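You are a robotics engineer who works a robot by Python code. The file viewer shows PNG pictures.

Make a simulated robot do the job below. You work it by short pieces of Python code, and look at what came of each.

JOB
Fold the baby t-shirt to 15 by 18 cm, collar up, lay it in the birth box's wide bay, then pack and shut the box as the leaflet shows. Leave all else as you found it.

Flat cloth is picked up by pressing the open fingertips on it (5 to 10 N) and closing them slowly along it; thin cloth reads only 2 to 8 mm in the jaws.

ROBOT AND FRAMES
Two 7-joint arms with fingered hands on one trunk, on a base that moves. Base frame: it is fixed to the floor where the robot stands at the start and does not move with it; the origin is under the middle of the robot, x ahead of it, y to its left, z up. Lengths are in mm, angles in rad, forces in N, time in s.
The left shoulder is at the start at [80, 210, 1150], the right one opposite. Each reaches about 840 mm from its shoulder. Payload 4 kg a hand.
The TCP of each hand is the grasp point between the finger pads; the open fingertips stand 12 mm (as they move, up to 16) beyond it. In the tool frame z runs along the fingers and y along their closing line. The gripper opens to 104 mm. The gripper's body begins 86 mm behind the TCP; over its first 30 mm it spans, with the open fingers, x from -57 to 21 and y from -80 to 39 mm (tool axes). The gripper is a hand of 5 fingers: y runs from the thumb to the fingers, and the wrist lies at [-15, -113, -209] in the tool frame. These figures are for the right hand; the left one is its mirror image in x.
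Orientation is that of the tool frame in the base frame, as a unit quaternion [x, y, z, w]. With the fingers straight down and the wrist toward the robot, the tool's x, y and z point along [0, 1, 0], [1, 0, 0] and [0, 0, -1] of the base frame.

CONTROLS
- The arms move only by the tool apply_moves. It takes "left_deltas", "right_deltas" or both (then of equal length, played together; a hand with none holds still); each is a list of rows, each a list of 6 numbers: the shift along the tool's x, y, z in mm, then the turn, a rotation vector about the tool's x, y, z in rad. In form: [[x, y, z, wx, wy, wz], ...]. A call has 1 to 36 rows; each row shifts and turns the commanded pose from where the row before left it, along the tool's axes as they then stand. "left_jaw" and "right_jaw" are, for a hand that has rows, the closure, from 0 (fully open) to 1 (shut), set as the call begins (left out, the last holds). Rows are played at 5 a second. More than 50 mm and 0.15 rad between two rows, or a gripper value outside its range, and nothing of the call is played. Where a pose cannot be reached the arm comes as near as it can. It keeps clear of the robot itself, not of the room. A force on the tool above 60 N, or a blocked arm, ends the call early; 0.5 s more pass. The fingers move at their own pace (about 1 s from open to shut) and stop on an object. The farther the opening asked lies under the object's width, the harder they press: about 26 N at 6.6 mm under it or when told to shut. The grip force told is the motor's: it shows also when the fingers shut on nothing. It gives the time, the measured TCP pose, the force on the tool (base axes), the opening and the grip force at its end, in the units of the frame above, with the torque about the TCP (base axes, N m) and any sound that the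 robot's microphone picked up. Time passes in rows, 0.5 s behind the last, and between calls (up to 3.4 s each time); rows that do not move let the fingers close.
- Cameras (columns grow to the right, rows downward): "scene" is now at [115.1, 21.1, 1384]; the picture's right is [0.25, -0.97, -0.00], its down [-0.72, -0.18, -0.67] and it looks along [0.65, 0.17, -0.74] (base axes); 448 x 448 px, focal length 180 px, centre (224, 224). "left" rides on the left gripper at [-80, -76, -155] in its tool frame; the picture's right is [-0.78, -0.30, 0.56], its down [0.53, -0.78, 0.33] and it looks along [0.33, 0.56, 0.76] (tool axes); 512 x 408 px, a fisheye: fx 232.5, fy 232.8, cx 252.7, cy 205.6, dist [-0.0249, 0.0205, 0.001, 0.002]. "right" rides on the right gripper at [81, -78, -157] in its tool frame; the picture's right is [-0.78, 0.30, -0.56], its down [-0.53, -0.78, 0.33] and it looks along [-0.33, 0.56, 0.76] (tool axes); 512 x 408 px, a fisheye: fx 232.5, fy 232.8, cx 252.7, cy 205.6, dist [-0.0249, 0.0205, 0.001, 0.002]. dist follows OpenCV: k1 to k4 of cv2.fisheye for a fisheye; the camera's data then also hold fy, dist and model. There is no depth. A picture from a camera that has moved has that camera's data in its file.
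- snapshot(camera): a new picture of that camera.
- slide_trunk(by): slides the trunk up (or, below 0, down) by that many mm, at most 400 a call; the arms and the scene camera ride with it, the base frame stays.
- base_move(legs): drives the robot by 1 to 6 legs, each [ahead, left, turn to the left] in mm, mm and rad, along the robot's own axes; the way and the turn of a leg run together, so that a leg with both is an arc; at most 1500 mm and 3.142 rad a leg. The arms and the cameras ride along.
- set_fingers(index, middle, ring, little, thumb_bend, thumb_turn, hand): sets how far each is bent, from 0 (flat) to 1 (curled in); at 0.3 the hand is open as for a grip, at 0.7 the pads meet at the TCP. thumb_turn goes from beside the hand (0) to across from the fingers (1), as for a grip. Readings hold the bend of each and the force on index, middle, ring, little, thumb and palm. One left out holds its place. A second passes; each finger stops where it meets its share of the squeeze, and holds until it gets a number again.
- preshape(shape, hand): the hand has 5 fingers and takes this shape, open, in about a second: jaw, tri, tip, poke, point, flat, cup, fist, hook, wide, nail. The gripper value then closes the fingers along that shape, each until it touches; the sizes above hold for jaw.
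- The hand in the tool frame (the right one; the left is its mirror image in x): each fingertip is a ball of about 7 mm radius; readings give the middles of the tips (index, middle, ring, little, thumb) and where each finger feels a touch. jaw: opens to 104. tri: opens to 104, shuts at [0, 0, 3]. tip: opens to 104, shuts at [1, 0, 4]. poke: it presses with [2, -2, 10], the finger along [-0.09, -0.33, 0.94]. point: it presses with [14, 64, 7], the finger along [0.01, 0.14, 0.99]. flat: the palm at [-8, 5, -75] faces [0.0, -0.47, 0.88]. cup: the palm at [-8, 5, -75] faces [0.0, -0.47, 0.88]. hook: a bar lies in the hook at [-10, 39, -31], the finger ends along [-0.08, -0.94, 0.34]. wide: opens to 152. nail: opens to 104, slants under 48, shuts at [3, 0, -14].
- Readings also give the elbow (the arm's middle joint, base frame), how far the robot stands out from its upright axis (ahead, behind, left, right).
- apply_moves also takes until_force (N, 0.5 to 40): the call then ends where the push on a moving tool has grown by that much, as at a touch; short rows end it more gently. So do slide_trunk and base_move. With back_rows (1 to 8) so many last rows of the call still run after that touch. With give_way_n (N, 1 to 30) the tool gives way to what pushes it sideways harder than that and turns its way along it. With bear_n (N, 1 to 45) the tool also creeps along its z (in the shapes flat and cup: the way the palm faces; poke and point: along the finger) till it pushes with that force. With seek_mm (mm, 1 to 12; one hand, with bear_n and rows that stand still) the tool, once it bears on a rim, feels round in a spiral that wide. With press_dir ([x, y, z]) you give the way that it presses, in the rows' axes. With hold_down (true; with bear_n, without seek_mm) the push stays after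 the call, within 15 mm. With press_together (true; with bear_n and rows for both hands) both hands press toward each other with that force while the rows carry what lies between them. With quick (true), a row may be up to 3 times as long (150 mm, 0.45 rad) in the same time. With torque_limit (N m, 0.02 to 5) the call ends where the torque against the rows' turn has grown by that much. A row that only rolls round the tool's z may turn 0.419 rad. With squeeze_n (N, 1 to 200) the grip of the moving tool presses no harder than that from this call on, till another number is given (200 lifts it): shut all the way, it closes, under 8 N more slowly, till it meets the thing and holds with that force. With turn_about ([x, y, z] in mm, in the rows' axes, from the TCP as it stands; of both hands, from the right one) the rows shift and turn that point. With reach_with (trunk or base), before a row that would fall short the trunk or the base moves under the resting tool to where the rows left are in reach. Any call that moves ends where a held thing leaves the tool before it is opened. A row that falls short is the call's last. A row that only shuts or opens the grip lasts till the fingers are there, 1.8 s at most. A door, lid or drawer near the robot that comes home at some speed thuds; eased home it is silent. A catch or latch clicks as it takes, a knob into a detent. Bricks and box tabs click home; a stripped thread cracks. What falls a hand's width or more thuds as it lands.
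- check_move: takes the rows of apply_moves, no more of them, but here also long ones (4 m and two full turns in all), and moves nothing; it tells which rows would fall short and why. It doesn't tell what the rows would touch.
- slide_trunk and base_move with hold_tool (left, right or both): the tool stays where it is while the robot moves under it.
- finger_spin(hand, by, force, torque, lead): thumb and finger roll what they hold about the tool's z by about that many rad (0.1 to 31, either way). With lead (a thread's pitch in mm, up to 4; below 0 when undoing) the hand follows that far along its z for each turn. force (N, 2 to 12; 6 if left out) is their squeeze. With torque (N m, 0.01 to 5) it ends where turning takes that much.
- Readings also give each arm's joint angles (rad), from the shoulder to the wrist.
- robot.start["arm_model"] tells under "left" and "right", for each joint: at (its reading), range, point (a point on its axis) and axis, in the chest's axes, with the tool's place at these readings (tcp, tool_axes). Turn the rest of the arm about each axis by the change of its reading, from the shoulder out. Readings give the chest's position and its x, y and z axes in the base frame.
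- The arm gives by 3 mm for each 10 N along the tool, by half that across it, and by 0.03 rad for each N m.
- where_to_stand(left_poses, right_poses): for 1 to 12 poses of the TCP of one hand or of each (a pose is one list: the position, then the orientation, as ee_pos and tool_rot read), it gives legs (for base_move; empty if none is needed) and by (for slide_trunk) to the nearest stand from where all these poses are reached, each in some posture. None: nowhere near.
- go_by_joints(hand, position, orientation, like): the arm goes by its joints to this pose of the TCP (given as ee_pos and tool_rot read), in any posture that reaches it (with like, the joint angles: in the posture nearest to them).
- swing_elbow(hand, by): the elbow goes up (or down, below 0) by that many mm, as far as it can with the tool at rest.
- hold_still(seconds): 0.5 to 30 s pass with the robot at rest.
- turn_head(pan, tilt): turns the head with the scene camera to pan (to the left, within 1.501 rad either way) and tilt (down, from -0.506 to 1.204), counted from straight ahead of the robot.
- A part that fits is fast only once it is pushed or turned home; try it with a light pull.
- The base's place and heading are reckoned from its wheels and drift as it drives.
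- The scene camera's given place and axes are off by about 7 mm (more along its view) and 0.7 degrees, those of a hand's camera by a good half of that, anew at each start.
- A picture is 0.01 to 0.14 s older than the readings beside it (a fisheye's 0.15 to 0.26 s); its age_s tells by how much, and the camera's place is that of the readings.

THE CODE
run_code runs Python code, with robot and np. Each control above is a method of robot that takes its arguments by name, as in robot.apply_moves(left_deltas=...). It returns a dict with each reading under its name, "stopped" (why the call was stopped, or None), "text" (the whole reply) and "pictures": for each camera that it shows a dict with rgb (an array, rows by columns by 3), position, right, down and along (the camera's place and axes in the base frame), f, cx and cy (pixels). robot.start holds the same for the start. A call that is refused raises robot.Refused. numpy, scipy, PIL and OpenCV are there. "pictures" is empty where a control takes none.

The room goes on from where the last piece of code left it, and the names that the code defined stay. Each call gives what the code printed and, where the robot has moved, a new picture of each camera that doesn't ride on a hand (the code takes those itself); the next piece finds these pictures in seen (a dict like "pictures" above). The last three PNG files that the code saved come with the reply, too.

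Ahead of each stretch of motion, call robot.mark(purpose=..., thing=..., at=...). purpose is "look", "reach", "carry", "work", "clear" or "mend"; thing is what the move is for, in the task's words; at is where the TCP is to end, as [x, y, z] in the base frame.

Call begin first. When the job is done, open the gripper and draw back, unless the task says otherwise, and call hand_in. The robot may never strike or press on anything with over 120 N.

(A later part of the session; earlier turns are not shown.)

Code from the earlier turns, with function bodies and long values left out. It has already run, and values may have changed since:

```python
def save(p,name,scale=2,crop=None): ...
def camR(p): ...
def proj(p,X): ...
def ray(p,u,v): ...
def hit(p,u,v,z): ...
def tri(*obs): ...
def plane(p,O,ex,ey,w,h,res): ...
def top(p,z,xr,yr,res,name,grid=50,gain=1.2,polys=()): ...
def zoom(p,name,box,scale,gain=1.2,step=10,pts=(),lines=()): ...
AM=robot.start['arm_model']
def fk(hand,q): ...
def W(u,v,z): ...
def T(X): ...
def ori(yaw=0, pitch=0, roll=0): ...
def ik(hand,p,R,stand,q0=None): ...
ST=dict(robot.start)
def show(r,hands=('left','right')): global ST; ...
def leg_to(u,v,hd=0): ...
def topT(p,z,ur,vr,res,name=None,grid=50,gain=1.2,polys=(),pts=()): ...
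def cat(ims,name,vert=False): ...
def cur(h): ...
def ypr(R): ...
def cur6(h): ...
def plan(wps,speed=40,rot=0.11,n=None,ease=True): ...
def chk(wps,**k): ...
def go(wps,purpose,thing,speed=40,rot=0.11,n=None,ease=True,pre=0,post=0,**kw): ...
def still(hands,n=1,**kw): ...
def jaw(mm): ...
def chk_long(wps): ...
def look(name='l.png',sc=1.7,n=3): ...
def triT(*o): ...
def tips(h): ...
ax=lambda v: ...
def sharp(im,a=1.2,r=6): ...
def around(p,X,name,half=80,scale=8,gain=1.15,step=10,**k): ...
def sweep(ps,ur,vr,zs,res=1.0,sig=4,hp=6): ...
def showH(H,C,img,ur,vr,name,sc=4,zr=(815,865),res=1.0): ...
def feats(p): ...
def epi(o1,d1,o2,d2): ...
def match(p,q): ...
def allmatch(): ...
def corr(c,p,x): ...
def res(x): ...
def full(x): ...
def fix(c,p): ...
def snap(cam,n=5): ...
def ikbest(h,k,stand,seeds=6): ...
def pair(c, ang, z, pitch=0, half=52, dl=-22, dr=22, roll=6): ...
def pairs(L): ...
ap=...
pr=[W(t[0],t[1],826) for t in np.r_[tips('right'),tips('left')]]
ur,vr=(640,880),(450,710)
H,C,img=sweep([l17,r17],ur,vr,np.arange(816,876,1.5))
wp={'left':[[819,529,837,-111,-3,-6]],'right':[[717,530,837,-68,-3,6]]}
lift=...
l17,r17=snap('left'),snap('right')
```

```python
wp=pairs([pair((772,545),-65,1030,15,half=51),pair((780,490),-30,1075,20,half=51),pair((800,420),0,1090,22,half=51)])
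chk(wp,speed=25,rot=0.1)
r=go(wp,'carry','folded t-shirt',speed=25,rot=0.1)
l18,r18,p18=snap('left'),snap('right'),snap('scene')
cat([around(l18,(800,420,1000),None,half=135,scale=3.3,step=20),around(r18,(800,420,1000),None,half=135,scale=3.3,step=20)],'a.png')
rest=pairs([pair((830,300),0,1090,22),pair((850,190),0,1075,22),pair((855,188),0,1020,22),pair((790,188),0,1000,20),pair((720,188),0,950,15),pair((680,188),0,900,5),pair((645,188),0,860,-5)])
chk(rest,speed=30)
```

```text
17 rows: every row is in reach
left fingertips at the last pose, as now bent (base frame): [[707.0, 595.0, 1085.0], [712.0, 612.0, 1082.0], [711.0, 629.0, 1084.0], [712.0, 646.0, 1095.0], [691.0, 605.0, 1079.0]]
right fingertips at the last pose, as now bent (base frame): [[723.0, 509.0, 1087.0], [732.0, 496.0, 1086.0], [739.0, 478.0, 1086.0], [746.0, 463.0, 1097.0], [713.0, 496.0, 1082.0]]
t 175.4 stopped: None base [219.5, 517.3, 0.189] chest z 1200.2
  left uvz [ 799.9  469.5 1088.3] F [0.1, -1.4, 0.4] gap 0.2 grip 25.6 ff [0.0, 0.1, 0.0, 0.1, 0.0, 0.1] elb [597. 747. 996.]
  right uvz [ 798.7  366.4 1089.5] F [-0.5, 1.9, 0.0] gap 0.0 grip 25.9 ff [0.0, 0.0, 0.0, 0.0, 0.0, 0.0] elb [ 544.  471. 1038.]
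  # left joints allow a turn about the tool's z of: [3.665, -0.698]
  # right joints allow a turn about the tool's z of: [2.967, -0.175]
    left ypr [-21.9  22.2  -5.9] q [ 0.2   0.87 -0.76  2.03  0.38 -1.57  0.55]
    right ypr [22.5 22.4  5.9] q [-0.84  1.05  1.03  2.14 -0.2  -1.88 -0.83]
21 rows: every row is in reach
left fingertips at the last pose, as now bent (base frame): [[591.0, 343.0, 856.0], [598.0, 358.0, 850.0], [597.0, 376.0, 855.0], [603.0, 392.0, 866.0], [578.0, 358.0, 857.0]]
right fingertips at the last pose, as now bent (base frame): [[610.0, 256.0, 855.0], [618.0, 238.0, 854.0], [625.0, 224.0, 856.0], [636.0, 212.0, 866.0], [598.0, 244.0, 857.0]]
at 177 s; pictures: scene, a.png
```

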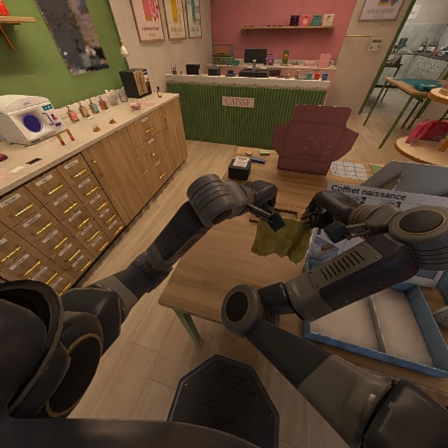

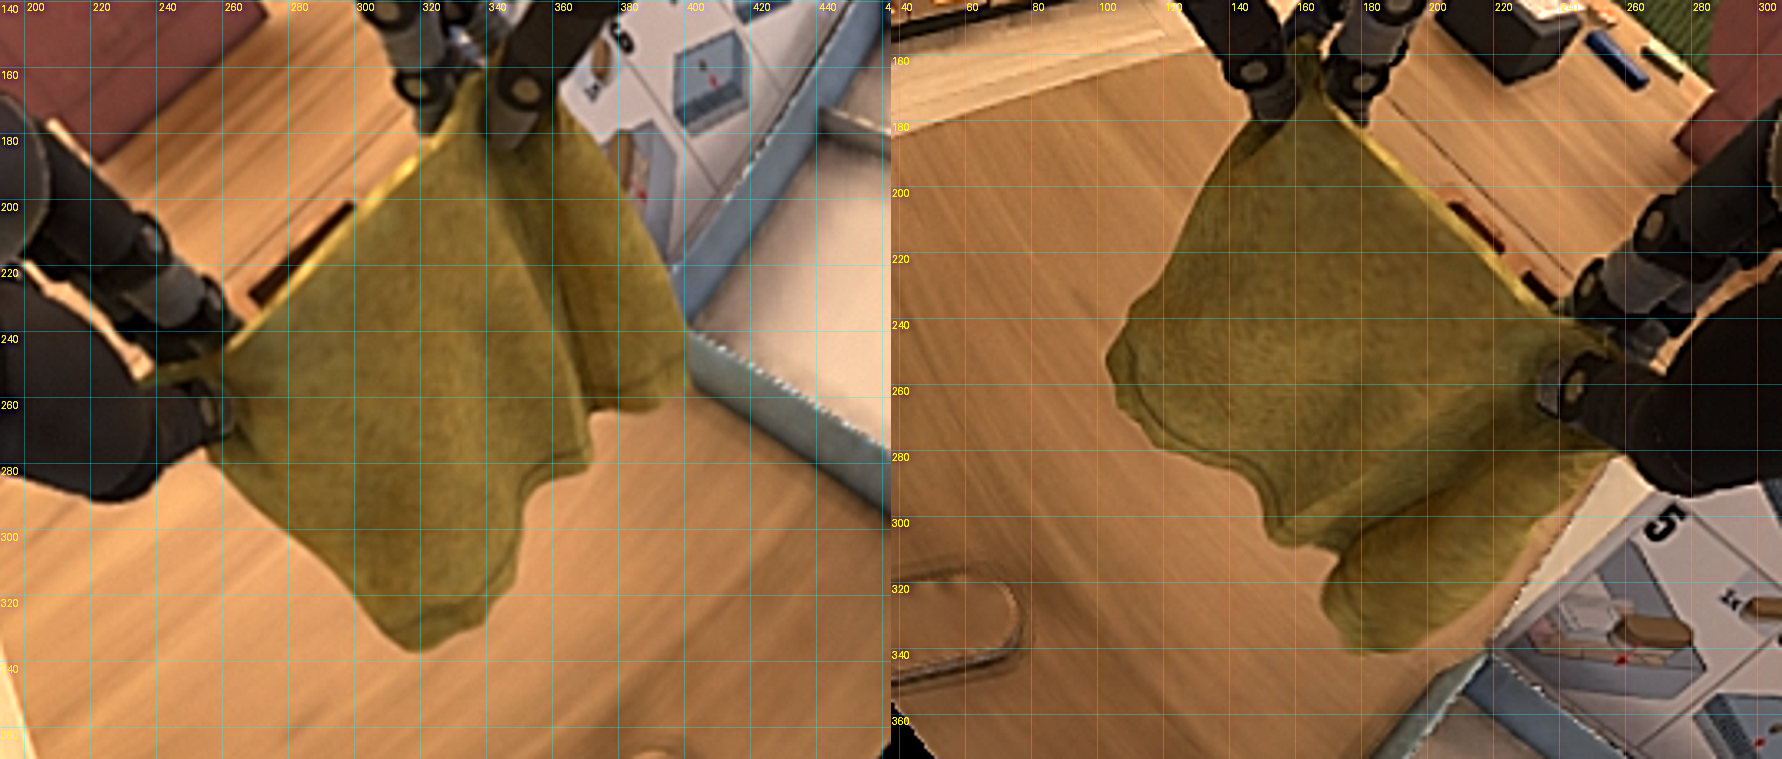

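```python
import inspect
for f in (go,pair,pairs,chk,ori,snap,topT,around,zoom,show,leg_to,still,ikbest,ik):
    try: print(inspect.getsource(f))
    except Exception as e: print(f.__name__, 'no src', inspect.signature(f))
print(cur6('left'),cur6('right'))
print({k:(type(v).__name__) for k,v in ST.items()})
s=snap('scene',3); l=snap('left',3); r=snap('right',3)
from PIL import Image
Image.fromarray(s['rgb']).resize((896,896),Image.LANCZOS).save('s.png')
Image.fromarray(np.hstack([l['rgb'],r['rgb']])).resize((1536,612),Image.LANCZOS).save('lr.png')
```

```text
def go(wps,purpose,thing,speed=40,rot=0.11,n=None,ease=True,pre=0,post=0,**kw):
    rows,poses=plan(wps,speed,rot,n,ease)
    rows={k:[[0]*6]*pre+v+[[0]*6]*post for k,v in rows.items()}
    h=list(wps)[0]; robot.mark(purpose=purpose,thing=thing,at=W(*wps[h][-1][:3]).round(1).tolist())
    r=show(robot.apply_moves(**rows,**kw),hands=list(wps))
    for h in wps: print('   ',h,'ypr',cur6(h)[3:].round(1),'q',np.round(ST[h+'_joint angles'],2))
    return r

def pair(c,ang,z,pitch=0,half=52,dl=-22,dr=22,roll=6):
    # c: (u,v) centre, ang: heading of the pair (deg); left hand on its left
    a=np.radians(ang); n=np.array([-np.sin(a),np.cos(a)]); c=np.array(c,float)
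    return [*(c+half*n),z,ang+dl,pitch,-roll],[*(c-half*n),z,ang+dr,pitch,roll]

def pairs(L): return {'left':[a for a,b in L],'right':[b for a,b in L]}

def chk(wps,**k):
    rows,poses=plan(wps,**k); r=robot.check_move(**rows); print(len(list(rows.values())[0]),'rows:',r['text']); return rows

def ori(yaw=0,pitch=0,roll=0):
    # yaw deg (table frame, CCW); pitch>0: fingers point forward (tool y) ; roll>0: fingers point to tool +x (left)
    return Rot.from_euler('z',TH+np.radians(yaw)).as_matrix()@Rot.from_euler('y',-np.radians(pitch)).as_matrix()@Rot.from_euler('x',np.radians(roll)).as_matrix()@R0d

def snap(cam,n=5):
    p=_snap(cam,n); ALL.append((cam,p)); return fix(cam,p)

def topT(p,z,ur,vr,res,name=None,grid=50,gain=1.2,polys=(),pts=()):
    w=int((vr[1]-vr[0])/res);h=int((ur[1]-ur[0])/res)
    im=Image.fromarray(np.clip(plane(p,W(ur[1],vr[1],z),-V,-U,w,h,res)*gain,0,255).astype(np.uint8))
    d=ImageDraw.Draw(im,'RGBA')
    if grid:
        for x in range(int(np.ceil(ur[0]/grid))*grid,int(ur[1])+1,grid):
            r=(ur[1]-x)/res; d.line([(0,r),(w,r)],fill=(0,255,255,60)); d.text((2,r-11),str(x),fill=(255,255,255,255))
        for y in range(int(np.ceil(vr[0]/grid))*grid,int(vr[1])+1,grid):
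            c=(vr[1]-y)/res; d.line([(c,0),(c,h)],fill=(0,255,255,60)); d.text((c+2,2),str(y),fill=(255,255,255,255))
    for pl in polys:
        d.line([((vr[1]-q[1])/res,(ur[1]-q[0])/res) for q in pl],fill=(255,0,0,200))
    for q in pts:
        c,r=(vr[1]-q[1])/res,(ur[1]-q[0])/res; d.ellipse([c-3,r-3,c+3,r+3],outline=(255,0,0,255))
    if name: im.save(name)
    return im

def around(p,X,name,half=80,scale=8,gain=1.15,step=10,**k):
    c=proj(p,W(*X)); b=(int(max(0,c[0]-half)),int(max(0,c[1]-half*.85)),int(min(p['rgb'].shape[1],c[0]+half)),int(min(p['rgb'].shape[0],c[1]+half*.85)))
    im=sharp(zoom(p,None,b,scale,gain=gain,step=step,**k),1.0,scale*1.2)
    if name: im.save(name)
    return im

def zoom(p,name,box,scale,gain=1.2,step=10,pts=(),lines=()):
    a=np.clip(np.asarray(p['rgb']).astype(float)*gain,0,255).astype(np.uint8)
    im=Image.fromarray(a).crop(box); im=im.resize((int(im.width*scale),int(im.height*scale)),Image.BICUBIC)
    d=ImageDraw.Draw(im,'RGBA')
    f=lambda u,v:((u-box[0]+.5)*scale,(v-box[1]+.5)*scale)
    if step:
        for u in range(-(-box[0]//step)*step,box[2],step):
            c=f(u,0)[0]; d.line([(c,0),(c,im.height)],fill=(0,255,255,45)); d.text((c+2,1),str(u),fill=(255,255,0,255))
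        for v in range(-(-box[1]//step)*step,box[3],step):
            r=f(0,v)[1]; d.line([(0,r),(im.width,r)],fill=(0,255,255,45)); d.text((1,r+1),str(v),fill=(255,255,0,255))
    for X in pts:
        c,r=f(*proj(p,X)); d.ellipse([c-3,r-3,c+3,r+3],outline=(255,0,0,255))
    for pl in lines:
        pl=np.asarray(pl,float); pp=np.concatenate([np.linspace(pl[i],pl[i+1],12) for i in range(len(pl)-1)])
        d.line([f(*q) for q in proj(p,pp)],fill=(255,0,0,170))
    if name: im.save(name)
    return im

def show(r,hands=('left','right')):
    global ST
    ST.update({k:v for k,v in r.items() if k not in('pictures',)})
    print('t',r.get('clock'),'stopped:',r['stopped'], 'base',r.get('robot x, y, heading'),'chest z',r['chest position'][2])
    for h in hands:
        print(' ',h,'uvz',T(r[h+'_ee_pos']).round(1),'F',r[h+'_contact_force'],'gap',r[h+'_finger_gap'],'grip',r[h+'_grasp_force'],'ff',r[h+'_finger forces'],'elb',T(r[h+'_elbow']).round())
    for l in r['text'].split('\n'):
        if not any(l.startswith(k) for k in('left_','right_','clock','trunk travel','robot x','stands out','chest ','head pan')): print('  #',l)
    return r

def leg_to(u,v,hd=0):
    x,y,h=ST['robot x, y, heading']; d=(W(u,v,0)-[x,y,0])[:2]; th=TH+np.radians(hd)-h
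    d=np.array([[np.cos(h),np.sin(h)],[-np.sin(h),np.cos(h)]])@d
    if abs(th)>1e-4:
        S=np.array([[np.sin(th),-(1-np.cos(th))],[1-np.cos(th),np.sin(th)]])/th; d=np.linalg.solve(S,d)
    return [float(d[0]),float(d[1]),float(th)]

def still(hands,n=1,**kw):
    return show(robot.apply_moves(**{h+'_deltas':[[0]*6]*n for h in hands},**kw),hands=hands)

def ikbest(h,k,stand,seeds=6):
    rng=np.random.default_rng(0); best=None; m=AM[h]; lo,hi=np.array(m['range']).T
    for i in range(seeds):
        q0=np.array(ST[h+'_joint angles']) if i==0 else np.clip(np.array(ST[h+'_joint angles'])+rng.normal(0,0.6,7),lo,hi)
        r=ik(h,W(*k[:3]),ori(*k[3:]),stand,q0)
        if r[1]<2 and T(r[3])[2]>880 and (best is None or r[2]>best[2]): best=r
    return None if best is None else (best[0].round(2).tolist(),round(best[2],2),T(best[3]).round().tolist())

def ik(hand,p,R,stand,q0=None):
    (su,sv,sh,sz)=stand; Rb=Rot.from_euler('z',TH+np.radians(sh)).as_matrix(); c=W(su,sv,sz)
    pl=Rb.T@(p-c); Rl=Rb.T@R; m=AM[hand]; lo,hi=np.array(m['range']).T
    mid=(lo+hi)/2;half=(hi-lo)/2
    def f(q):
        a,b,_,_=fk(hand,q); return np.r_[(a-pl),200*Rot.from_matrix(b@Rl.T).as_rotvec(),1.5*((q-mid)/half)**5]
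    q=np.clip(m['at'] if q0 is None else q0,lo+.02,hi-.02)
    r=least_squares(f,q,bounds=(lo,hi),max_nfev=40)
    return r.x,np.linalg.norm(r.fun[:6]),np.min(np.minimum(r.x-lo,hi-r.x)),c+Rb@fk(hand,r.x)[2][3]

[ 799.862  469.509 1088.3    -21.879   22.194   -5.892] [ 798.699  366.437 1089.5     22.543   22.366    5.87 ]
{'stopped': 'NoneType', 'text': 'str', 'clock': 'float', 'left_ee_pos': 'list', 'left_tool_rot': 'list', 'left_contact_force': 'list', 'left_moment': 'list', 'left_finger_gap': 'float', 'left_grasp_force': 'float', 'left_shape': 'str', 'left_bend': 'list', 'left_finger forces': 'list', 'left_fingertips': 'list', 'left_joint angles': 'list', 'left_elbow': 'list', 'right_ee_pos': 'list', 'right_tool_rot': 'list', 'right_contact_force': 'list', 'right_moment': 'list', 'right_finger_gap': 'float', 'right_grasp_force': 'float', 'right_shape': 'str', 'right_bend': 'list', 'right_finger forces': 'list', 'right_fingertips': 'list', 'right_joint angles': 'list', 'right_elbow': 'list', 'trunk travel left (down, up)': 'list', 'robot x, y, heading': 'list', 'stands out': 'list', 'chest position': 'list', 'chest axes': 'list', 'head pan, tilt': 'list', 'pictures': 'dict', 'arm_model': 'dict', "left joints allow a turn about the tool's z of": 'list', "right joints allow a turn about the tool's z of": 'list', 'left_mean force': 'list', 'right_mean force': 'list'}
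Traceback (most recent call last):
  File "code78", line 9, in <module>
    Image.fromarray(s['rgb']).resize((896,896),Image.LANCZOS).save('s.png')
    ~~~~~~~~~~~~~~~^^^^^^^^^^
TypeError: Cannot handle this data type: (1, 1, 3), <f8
at 177 s; pictures: none, as the robot has not moved
```

```python
u8=lambda p:np.clip(p['rgb'],0,255).astype(np.uint8)
Image.fromarray(u8(s)).resize((896,896),Image.LANCZOS).save('s.png')
Image.fromarray(np.hstack([u8(l),u8(r)])).resize((1536,612),Image.LANCZOS).save('lr.png')
```

```text
at 177 s; pictures: s.png, lr.png
```

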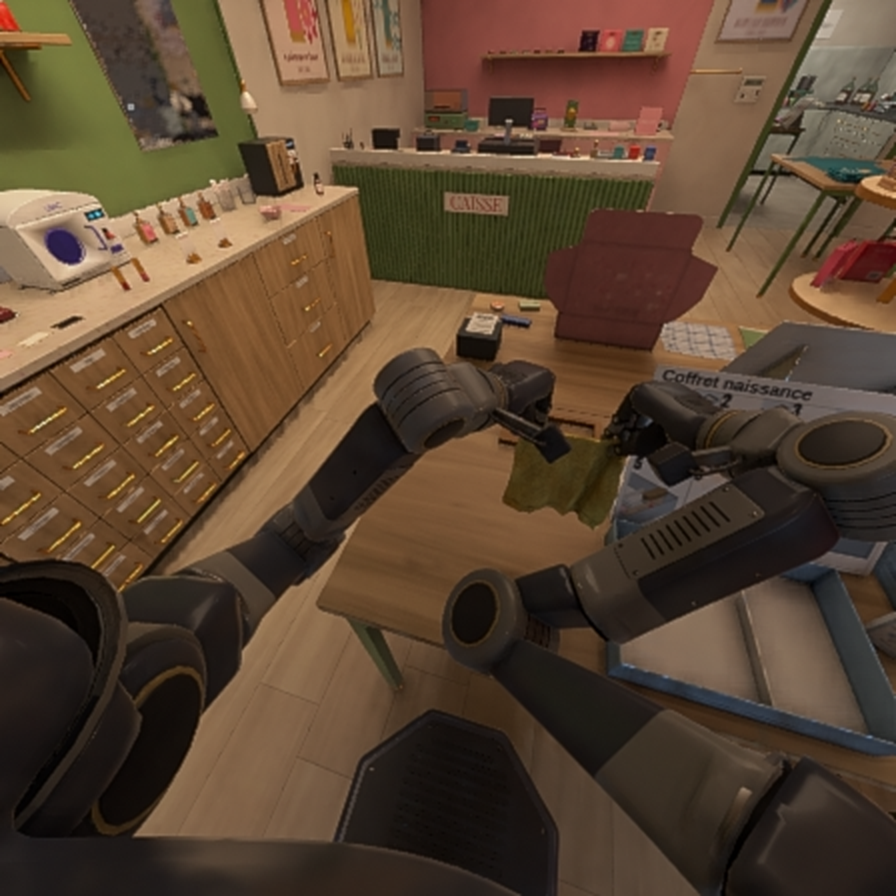

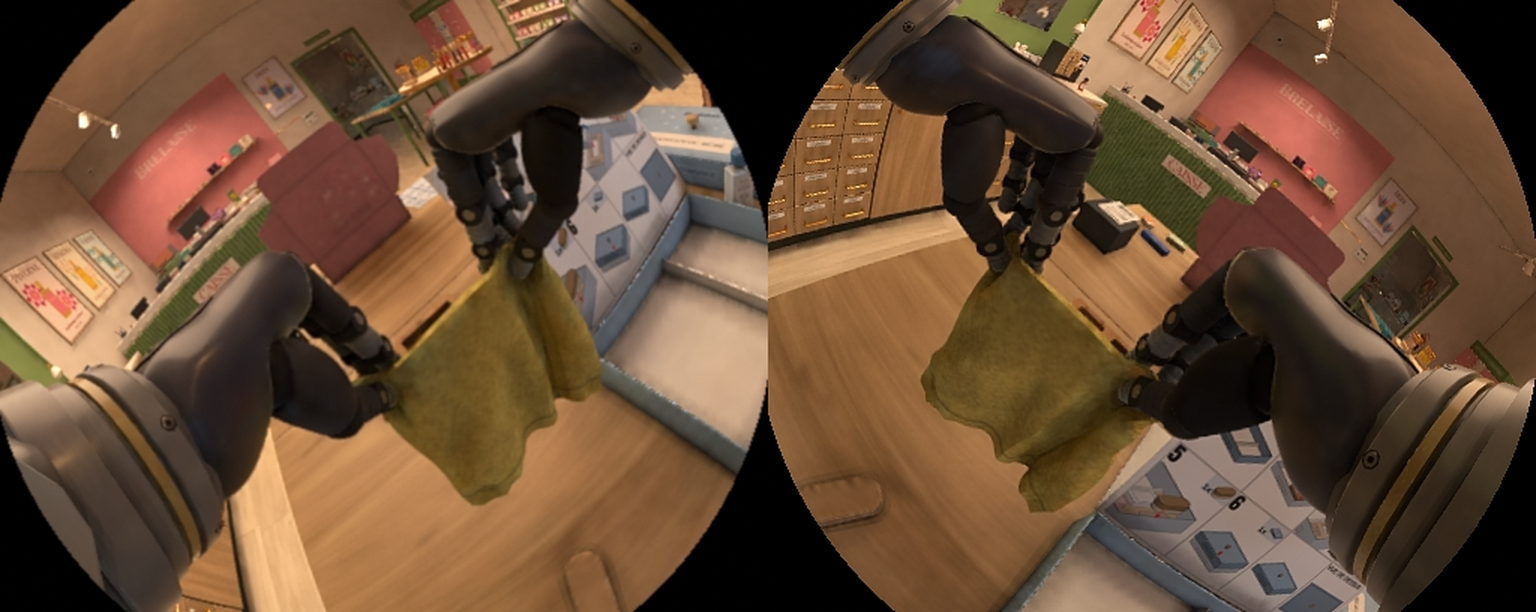

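```python
a=zoom(l,None,(230,140,430,360),4); b=zoom(r,None,(80,140,280,360),4); cat([a,b],'z.png')
around(s,(800,418,950),'z2.png',half=50,scale=9)
print(ST['right_joint angles'],AM['right']['range'])
```

```text
[-0.838, 1.054, 1.031, 2.14, -0.202, -1.883, -0.827] [[-1.8675, 1.8675], [-1.15192, 2.16421], [-2.56563, 2.56563], [0.03491, 2.56563], [-2.86234, 2.86234], [-2.00713, 2.00713], [-3.00197, 3.00197]]
at 177 s; pictures: z.png, z2.png
```

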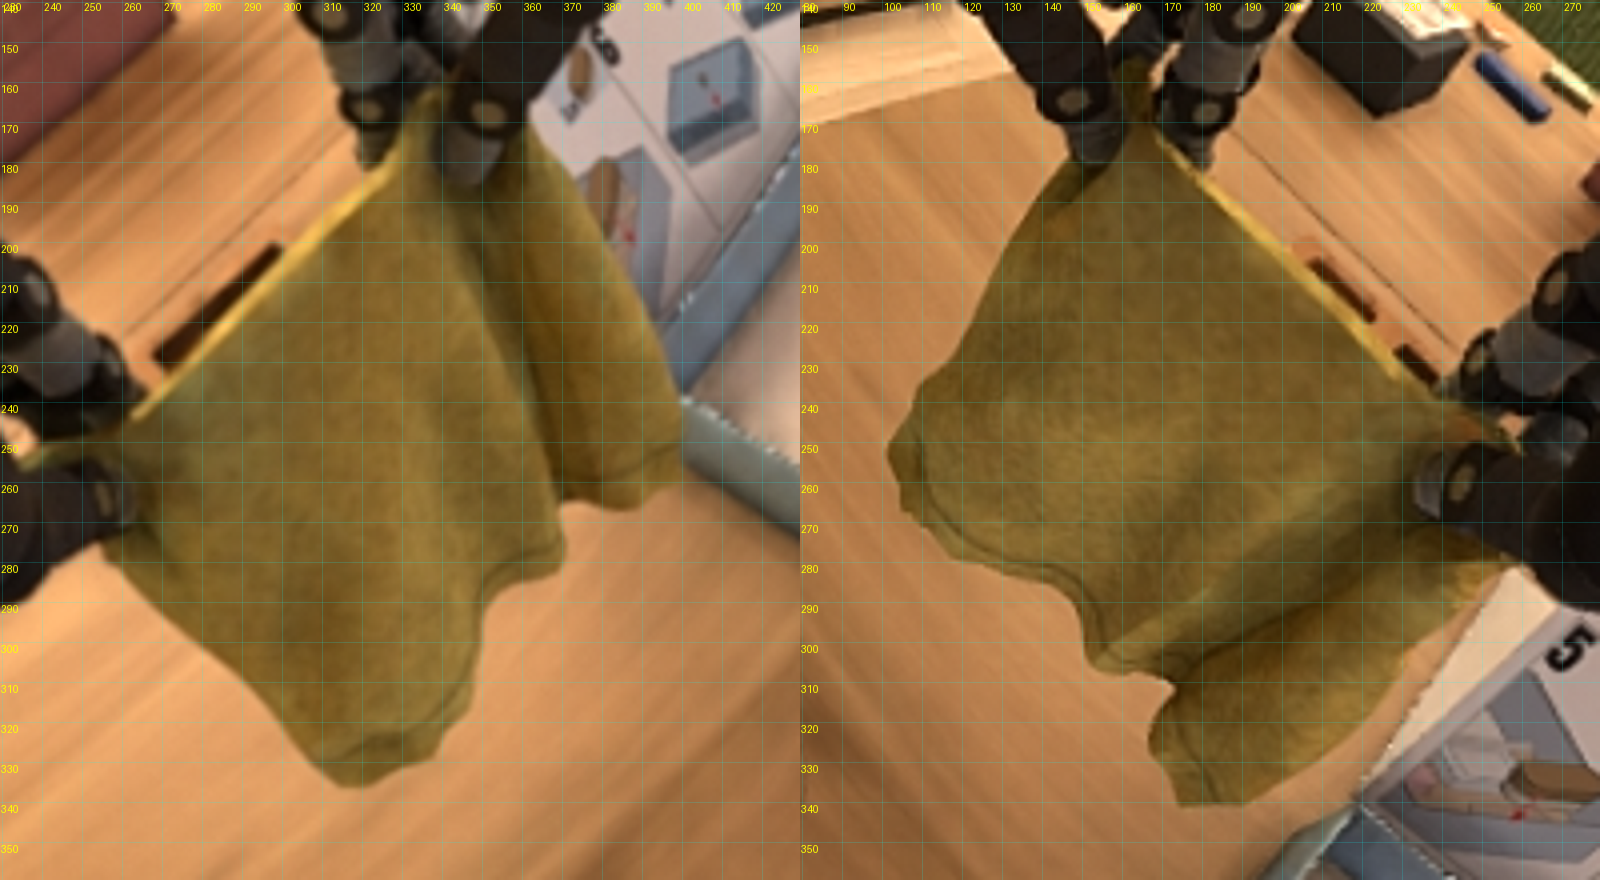

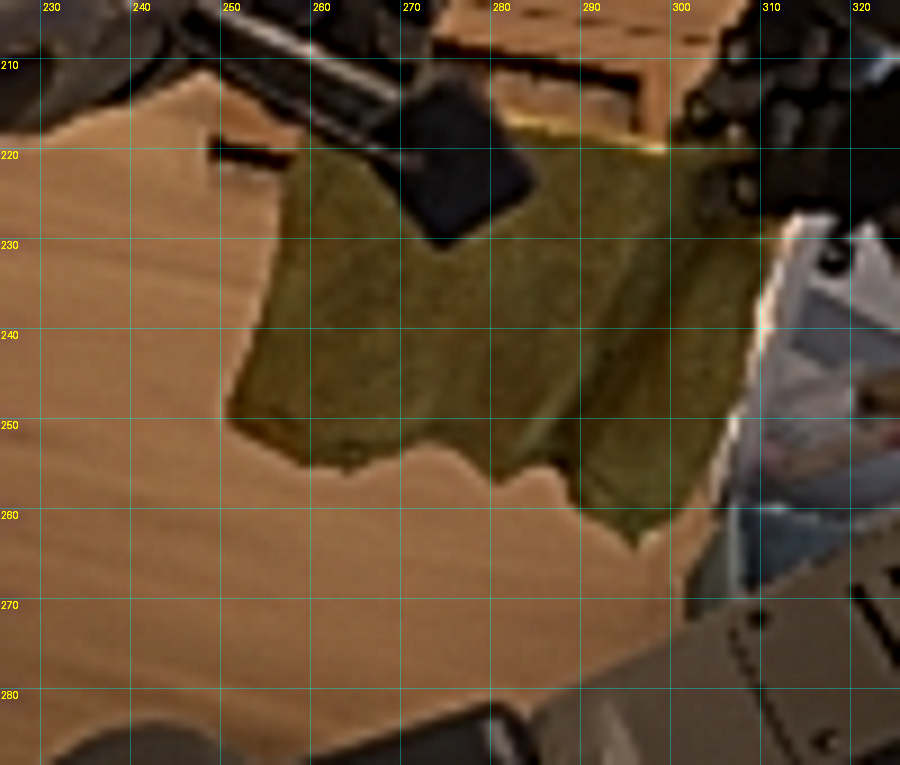

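```python
for o in [((l,369,278),(r,153,305),(s,281,257)),((l,387,266),(r,173,340),(s,296,264)),((l,310,333),(r,101,253),(s,250.5,250)),((l,338,328),(r,116,278),(s,264,256))]:
    try: print(triT(*o))
    except Exception as e: print(e)
for st in [(306,471,1,1200),(300,300,0,1200),(290,190,0,1200),(250,190,0,1200)]:
    print(st)
    for P in [pair((850,190),0,1075,22),pair((790,188),0,1000,20),pair((720,188),0,950,15),pair((645,188),0,860,-5),pair((640,188),0,850,-10)]:
        o=[]
        for h,k in zip(('left','right'),P):
            q=ik(h,W(*k[:3]),ori(*k[3:]),st,ST[h+'_joint angles']); o.append((round(q[1],1),round(q[2],2),T(q[3]).round().tolist()))
        print('  ',o)
```

```text
(array([764.4, 401.3, 950.8]), [1.2, 0.5, 0.3])
(array([768.3, 355.9, 918.8]), [6.4, 4.4, 2.6])
(array([764.1, 496.7, 947. ]), [3.7, 5.3, 0.7])
(array([750.5, 458.9, 949.9]), [8.9, 3.7, 2.1])
(306, 471, 1, 1200)
   [(np.float64(0.0), np.float64(0.79), [667.0, 628.0, 1128.0]), (np.float64(0.0), np.float64(0.27), [667.0, 328.0, 1288.0])]
   [(np.float64(0.0), np.float64(0.69), [618.0, 613.0, 1030.0]), (np.float64(0.1), np.float64(0.25), [674.0, 308.0, 1277.0])]
   [(np.float64(0.0), np.float64(0.58), [599.0, 613.0, 1007.0]), (np.float64(0.1), np.float64(0.15), [448.0, 210.0, 911.0])]
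   [(np.float64(0.0), np.float64(0.55), [604.0, 603.0, 1016.0]), (np.float64(0.0), np.float64(0.25), [670.0, 343.0, 1139.0])]
   [(np.float64(0.0), np.float64(0.56), [605.0, 598.0, 1020.0]), (np.float64(0.0), np.float64(0.42), [675.0, 343.0, 1171.0])]
(300, 300, 0, 1200)
   [(np.float64(0.0), np.float64(0.66), [623.0, 568.0, 1036.0]), (np.float64(0.0), np.float64(0.39), [579.0, 313.0, 1207.0])]
   [(np.float64(0.0), np.float64(0.65), [565.0, 567.0, 972.0]), (np.float64(0.0), np.float64(0.24), [504.0, 220.0, 961.0])]
   [(np.float64(0.0), np.float64(0.53), [492.0, 545.0, 925.0]), (np.float64(0.0), np.float64(0.33), [398.0, 140.0, 905.0])]
   [(np.float64(0.0), np.float64(0.43), [494.0, 560.0, 928.0]), (np.float64(0.0), np.float64(0.35), [462.0, 347.0, 1068.0])]
   [(np.float64(0.0), np.float64(0.41), [518.0, 564.0, 940.0]), (np.float64(0.0), np.float64(0.39), [449.0, 342.0, 1052.0])]
(290, 190, 0, 1200)
   [(np.float64(0.0), np.float64(0.63), [568.0, 497.0, 998.0]), (np.float64(0.0), np.float64(0.48), [507.0, 211.0, 1068.0])]
   [(np.float64(0.0), np.float64(0.53), [496.0, 509.0, 952.0]), (np.float64(0.0), np.float64(0.5), [440.0, 137.0, 954.0])]
   [(np.float64(0.0), np.float64(0.37), [406.0, 452.0, 907.0]), (np.float64(0.0), np.float64(0.37), [377.0, 18.0, 902.0])]
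   [(np.float64(0.0), np.float64(0.43), [346.0, 407.0, 900.0]), (np.float64(0.0), np.float64(0.43), [346.0, -31.0, 901.0])]
   [(np.float64(0.0), np.float64(0.38), [376.0, 437.0, 902.0]), (np.float64(0.0), np.float64(0.36), [357.0, -21.0, 900.0])]
(250, 190, 0, 1200)
   [(np.float64(0.0), np.float64(0.7), [541.0, 483.0, 1006.0]), (np.float64(0.0), np.float64(0.54), [492.0, 194.0, 1068.0])]
   [(np.float64(0.0), np.float64(0.68), [469.0, 470.0, 945.0]), (np.float64(0.0), np.float64(0.56), [427.0, 185.0, 1004.0])]
   [(np.float64(0.0), np.float64(0.51), [413.0, 491.0, 927.0]), (np.float64(0.0), np.float64(0.5), [362.0, 83.0, 920.0])]
   [(np.float64(0.0), np.float64(0.49), [377.0, 472.0, 913.0]), (np.float64(0.0), np.float64(0.43), [331.0, 15.0, 902.0])]
   [(np.float64(0.0), np.float64(0.44), [401.0, 488.0, 922.0]), (np.float64(0.0), np.float64(0.36), [336.0, 39.0, 906.0])]
at 177 s; pictures: none, as the robot has not moved
```

```python
wp=pairs([pair((820,330),0,1095,22,half=51),pair((842,215),0,1090,22,half=51),pair((848,189),0,1078,22,half=51)])
chk(wp,speed=28)
go(wp,'carry','baby t-shirt',speed=28,post=1)
s=snap('scene',3); l=snap('left',3); r=snap('right',3)
Image.fromarray(np.hstack([u8(l),u8(r)])).resize((1536,612),Image.LANCZOS).save('lr.png')
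around(s,(830,200,950),'z2.png',half=60,scale=8)
```

```text
10 rows: left hand would fall short: row 6 (row 6: the arm would meet the other arm; short by 11.0 mm and 0.0 rad; the last pose is in reach with the trunk moved by -100.0 mm; with reach_with the robot looks for a place from which the rows are in reach)
left fingertips at the last pose, as now bent (base frame): [[793.0, 378.0, 1075.0], [802.0, 393.0, 1072.0], [799.0, 412.0, 1073.0], [800.0, 428.0, 1085.0], [781.0, 393.0, 1068.0]]
right fingertips at the last pose, as now bent (base frame): [[812.0, 293.0, 1075.0], [820.0, 275.0, 1073.0], [826.0, 261.0, 1074.0], [833.0, 246.0, 1085.0], [800.0, 282.0, 1069.0]]
t 180.6 stopped: None base [219.5, 517.3, 0.189] chest z 1197.7
  left uvz [ 829.7  329.2 1093.1] F [1.9, -6.5, -0.5] gap 0.2 grip 26.2 ff [0.0, 0.0, 0.0, 0.0, 0.0, 0.0] elb [ 641.  657. 1045.]
  right uvz [ 832.   218.1 1090.1] F [-1.9, 6.0, 0.4] gap 0.0 grip 25.7 ff [0.1, 0.1, 0.0, 0.0, 0.0, 0.1] elb [526. 112. 976.]
  # left hand out of reach, approached as far as the arm can: row 6 (row 6: the arm would meet the other arm; short by 13.0 mm and 0.0 rad)
  # left joints allow a turn about the tool's z of: [2.793, -2.443]
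  # right joints allow a turn about the tool's z of: [1.222, -2.618]
    left ypr [-22.1  22.2  -5.9] q [-0.18  1.08 -0.81  1.62  0.23 -1.46  0.76]
    right ypr [22.1 21.9  6.3] q [ 0.82  0.82 -0.4   1.87  1.   -1.6  -0.16]
at 181 s; pictures: scene, lr.png, z2.png
```

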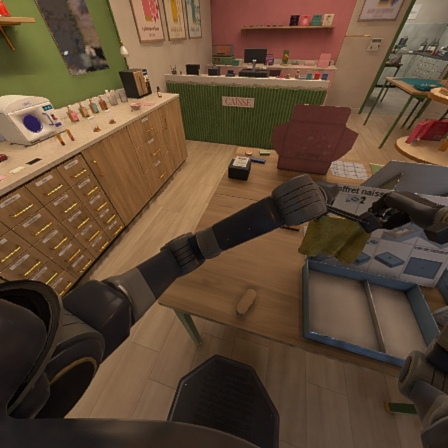

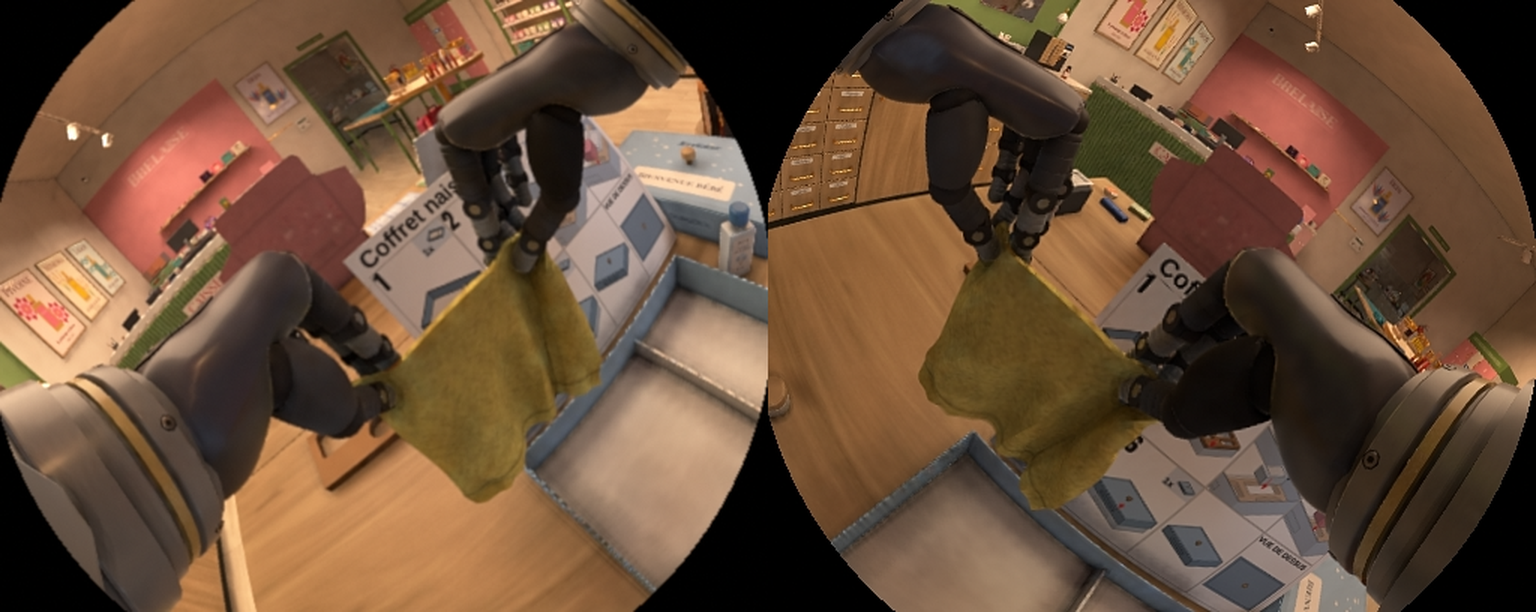

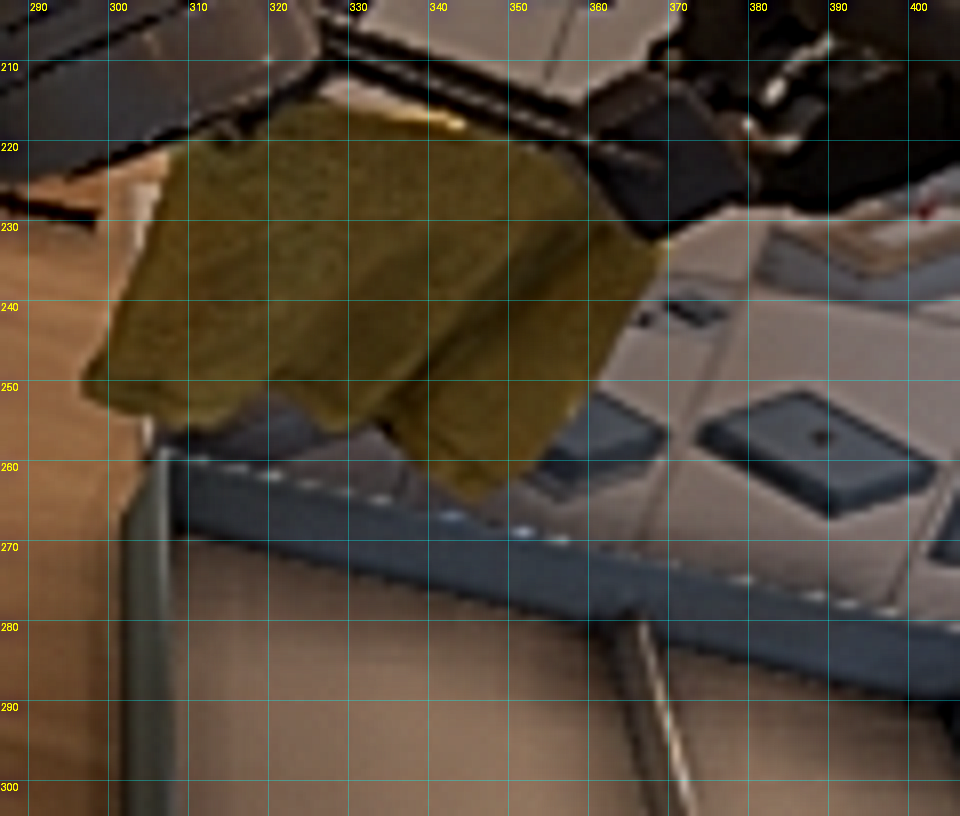

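```python
def ok(wps,**k):
    rows,poses=plan(wps,**k); t=robot.check_move(**rows)['text']; good='fall short' not in t
    print(len(list(rows.values())[0]),'rows:', 'ok' if good else t.split('\n')[0]); return good
def seq(half,roll=6,d=22):
    kw=dict(half=half,roll=roll,dl=-d,dr=d)
    return [pair((846,205),0,1085,22,**kw),pair((853,189),0,1050,22,**kw),pair((850,188),0,1012,22,**kw),pair((790,188),0,995,20,**kw),pair((720,188),0,950,15,**kw),pair((680,188),0,900,5,**kw),pair((645,188),0,860,-5,**kw)]
for half,roll,d in [(52,6,22),(53,6,22),(52,8,22),(52,8,25),(52,10,22)]:
    print(half,roll,d); S=seq(half,roll,d); ok(pairs(S[:3]),speed=25); ok(pairs(S),speed=25)
```

```text
52 6 22
8 rows: ok
19 rows: ok
53 6 22
8 rows: ok
19 rows: ok
52 8 22
8 rows: ok
19 rows: ok
52 8 25
8 rows: ok
19 rows: ok
52 10 22
8 rows: ok
19 rows: ok
at 182 s; pictures: scene
```

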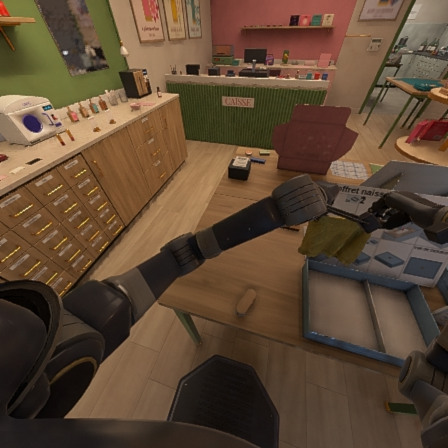

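```python
S=seq(52.3,7,22); wp=pairs([S[0],pair((853,188),0,1052,22,half=52.3,roll=7)])
if ok(wp,speed=22):
    go(wp,'carry','baby t-shirt',speed=22,post=1)
s=snap('scene',3); l=snap('left',3); r=snap('right',3)
Image.fromarray(np.hstack([u8(l),u8(r)])).resize((1536,612),Image.LANCZOS).save('lr.png')
around(s,(830,200,950),'z2.png',half=60,scale=8)
```

```text
7 rows: ok
t 183.9 stopped: None base [219.5, 517.3, 0.189] chest z 1198.1
  left uvz [ 850.1  241.6 1051.9] F [0.5, -3.6, 0.4] gap 0.2 grip 25.7 ff [0.0, 0.1, 0.0, 0.0, 0.0, 0.0] elb [ 633.  605. 1060.]
  right uvz [ 851.6  134.5 1053.9] F [-0.9, 4.7, -0.6] gap 0.0 grip 26.0 ff [0.1, 0.0, 0.0, 0.0, 0.1, 0.0] elb [508. 102. 975.]
  # left joints allow a turn about the tool's z of: [1.92, -1.571]
  # right joints allow a turn about the tool's z of: [1.571, -2.618]
    left ypr [-21.8  21.8  -7.2] q [-0.38  1.12 -0.85  1.28  0.15 -1.25  0.87]
    right ypr [21.9 22.2  7. ] q [ 0.92  0.79 -0.35  1.63  1.09 -1.55 -0.46]
at 184 s; pictures: scene, lr.png, z2.png
```

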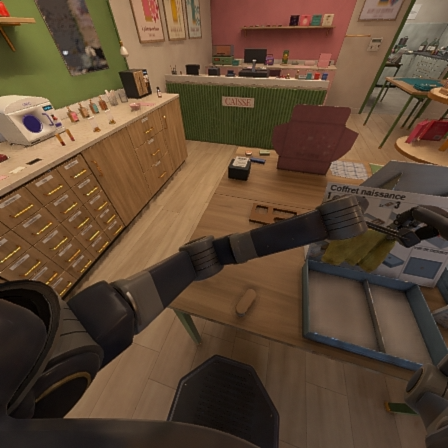

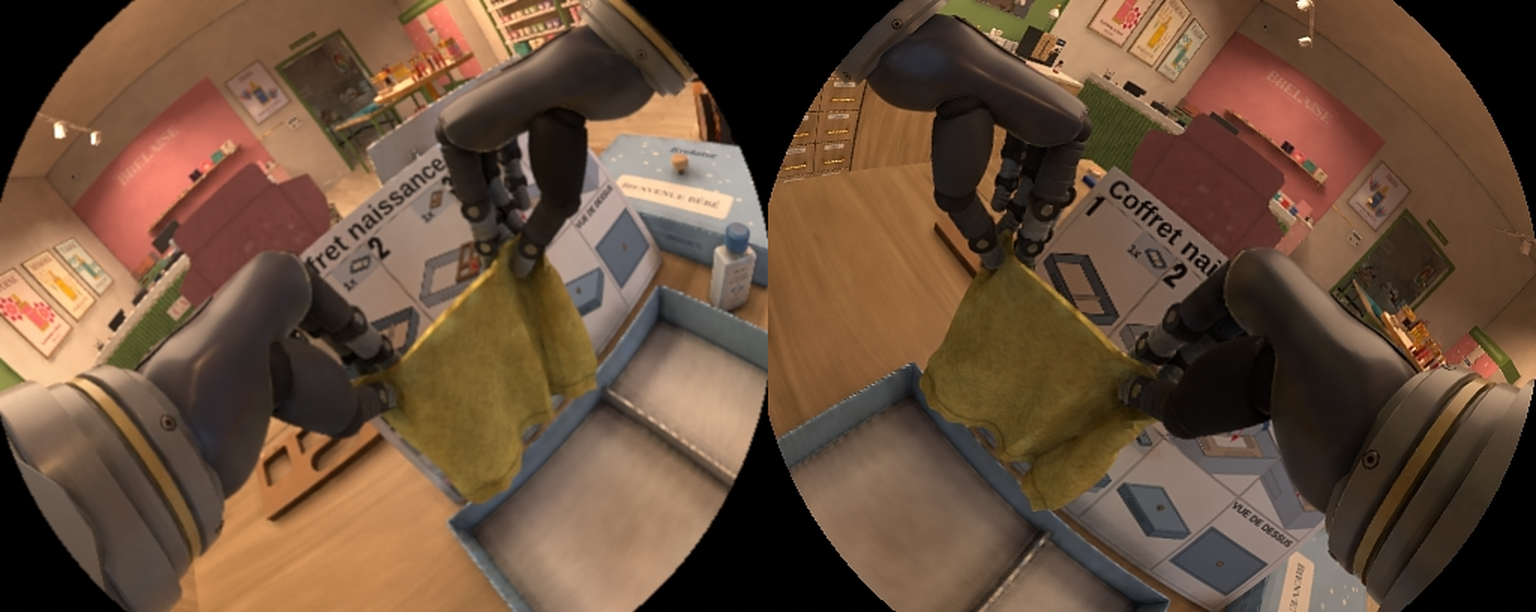

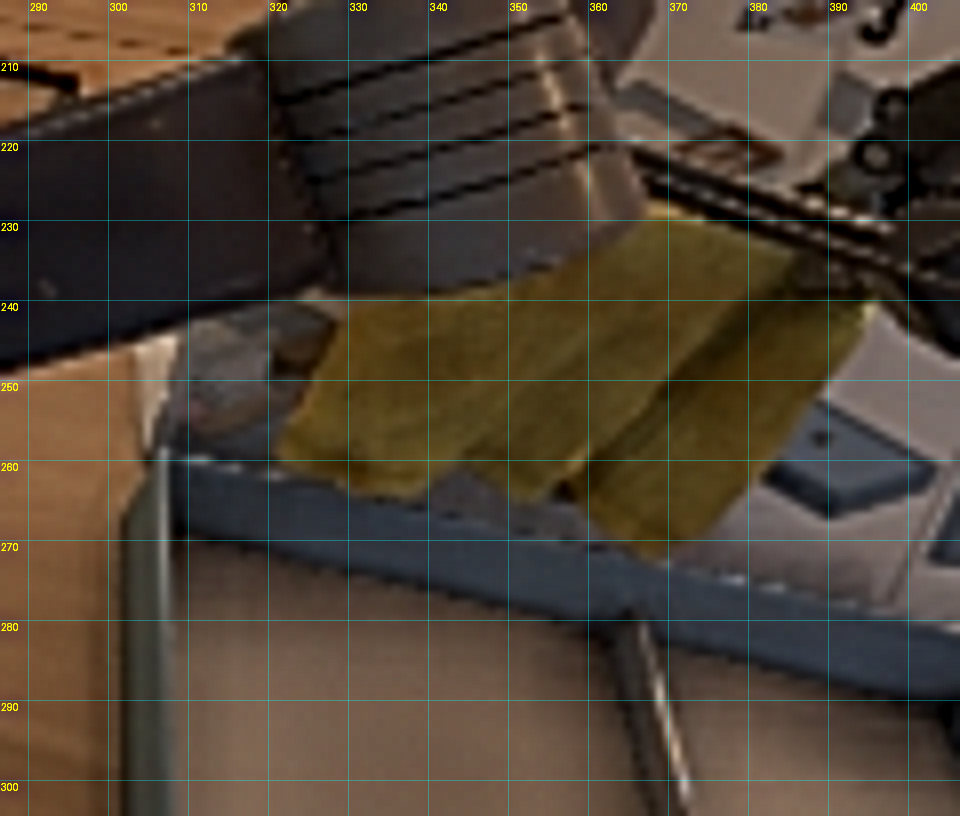

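```python
kw=dict(half=52.3,roll=7)
wp=pairs([pair((852,188),0,1012,22,**kw),pair((842,188),0,976,22,**kw),pair((800,189),0,963,20,**kw),pair((742,190),0,940,15,**kw),pair((690,190),0,905,5,**kw),pair((645,190),0,868,-7,**kw)])
if ok(wp,speed=20):
    go(wp,'carry','baby t-shirt',speed=20,post=1,until_force=12)
s=snap('scene',3); l=snap('left',3); r=snap('right',3)
Image.fromarray(np.hstack([u8(l),u8(r)])).resize((1536,612),Image.LANCZOS).save('lr.png')
around(s,(730,200,850),'z2.png',half=70,scale=7)
```

```text
17 rows: ok
t 197.4 stopped: None base [219.5, 517.3, 0.189] chest z 1199.1
  left uvz [643.9 245.4 868.1] F [1.5, -3.3, -0.1] gap 0.2 grip 26.1 ff [0.1, 0.1, 0.0, 0.0, 0.1, 0.1] elb [561. 598. 975.]
  right uvz [646.  139.8 868.2] F [-0.5, 4.3, 0.0] gap 0.0 grip 26.0 ff [0.0, 0.0, 0.0, 0.1, 0.0, 0.0] elb [398. 222. 903.]
  # left joints allow a turn about the tool's z of: [2.443, -1.745]
  # right joints allow a turn about the tool's z of: [1.571, -3.142]
    left ypr [-21.8  -6.6  -6.9] q [-0.56  0.77 -0.89  1.41  0.18 -1.55  1.08]
    right ypr [21.6 -7.   7.1] q [ 1.23  0.2  -0.46  1.99  0.66 -1.94 -0.77]
at 197 s; pictures: scene, lr.png, z2.png
```

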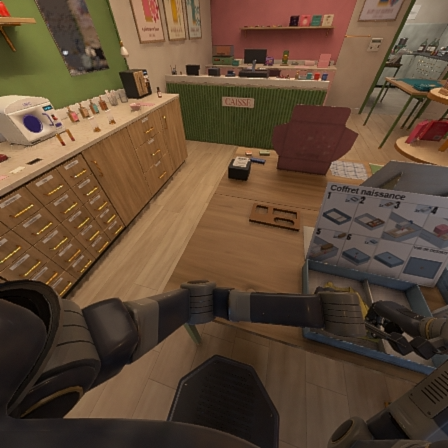

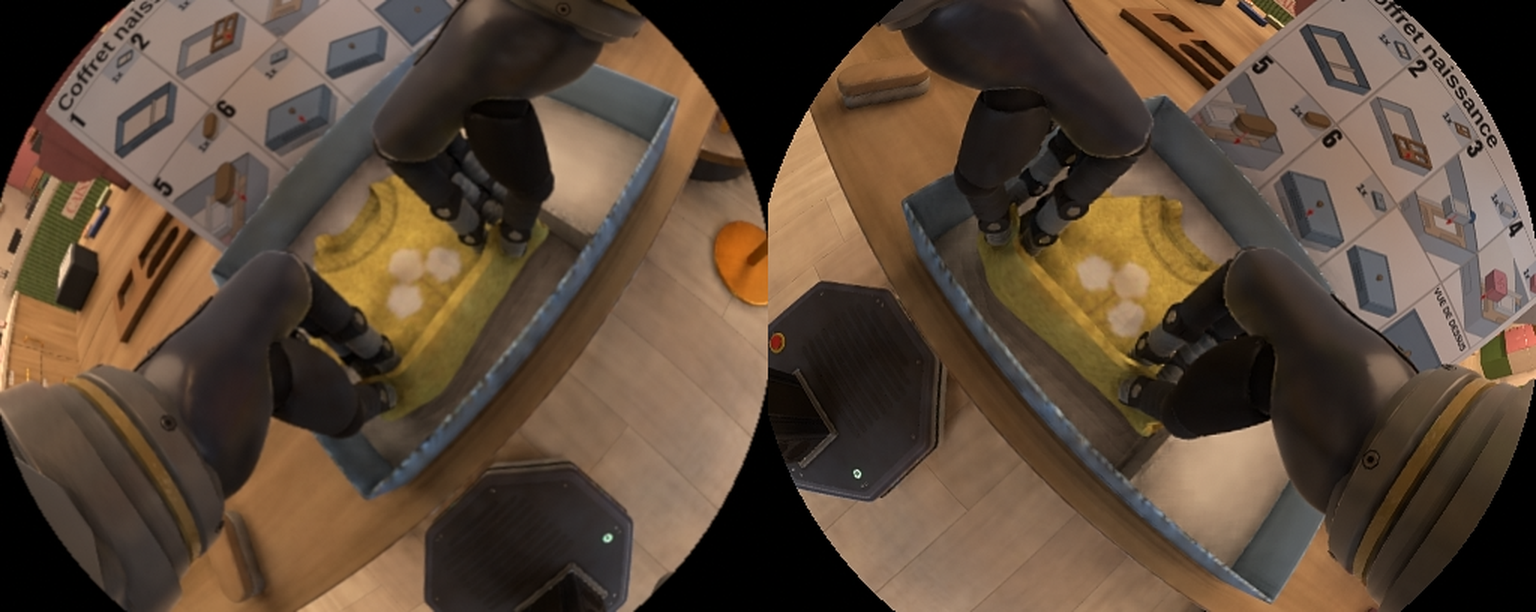

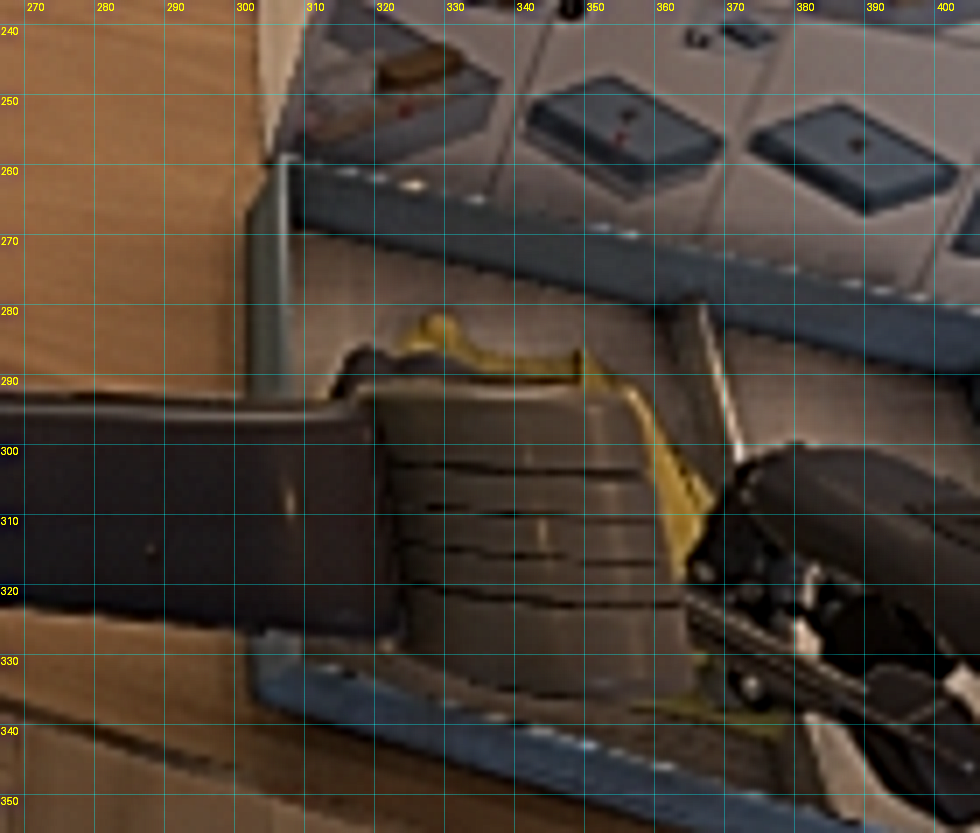

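```python
a=topT(l,835,(580,850),(60,320),0.4,gain=1.3); b=topT(r,835,(580,850),(60,320),0.4,gain=1.3); cat([a,b],'z.png')
a=zoom(l,None,(190,100,400,340),4); b=zoom(r,None,(110,100,320,340),4); cat([a,b],'z2.png')
print(tips('left'),tips('right'))
```

```text
[[643.046 239.136 864.407]
 [651.692 253.236 859.766]
 [653.312 271.08  863.243]
 [662.763 286.349 875.13 ]
 [633.601 256.003 865.794]] [[647.357 148.905 864.071]
 [651.751 128.339 861.884]
 [654.566 112.87  865.496]
 [664.425  99.31  874.815]
 [634.448 138.679 866.934]]
at 197 s; pictures: z.png, z2.png
```

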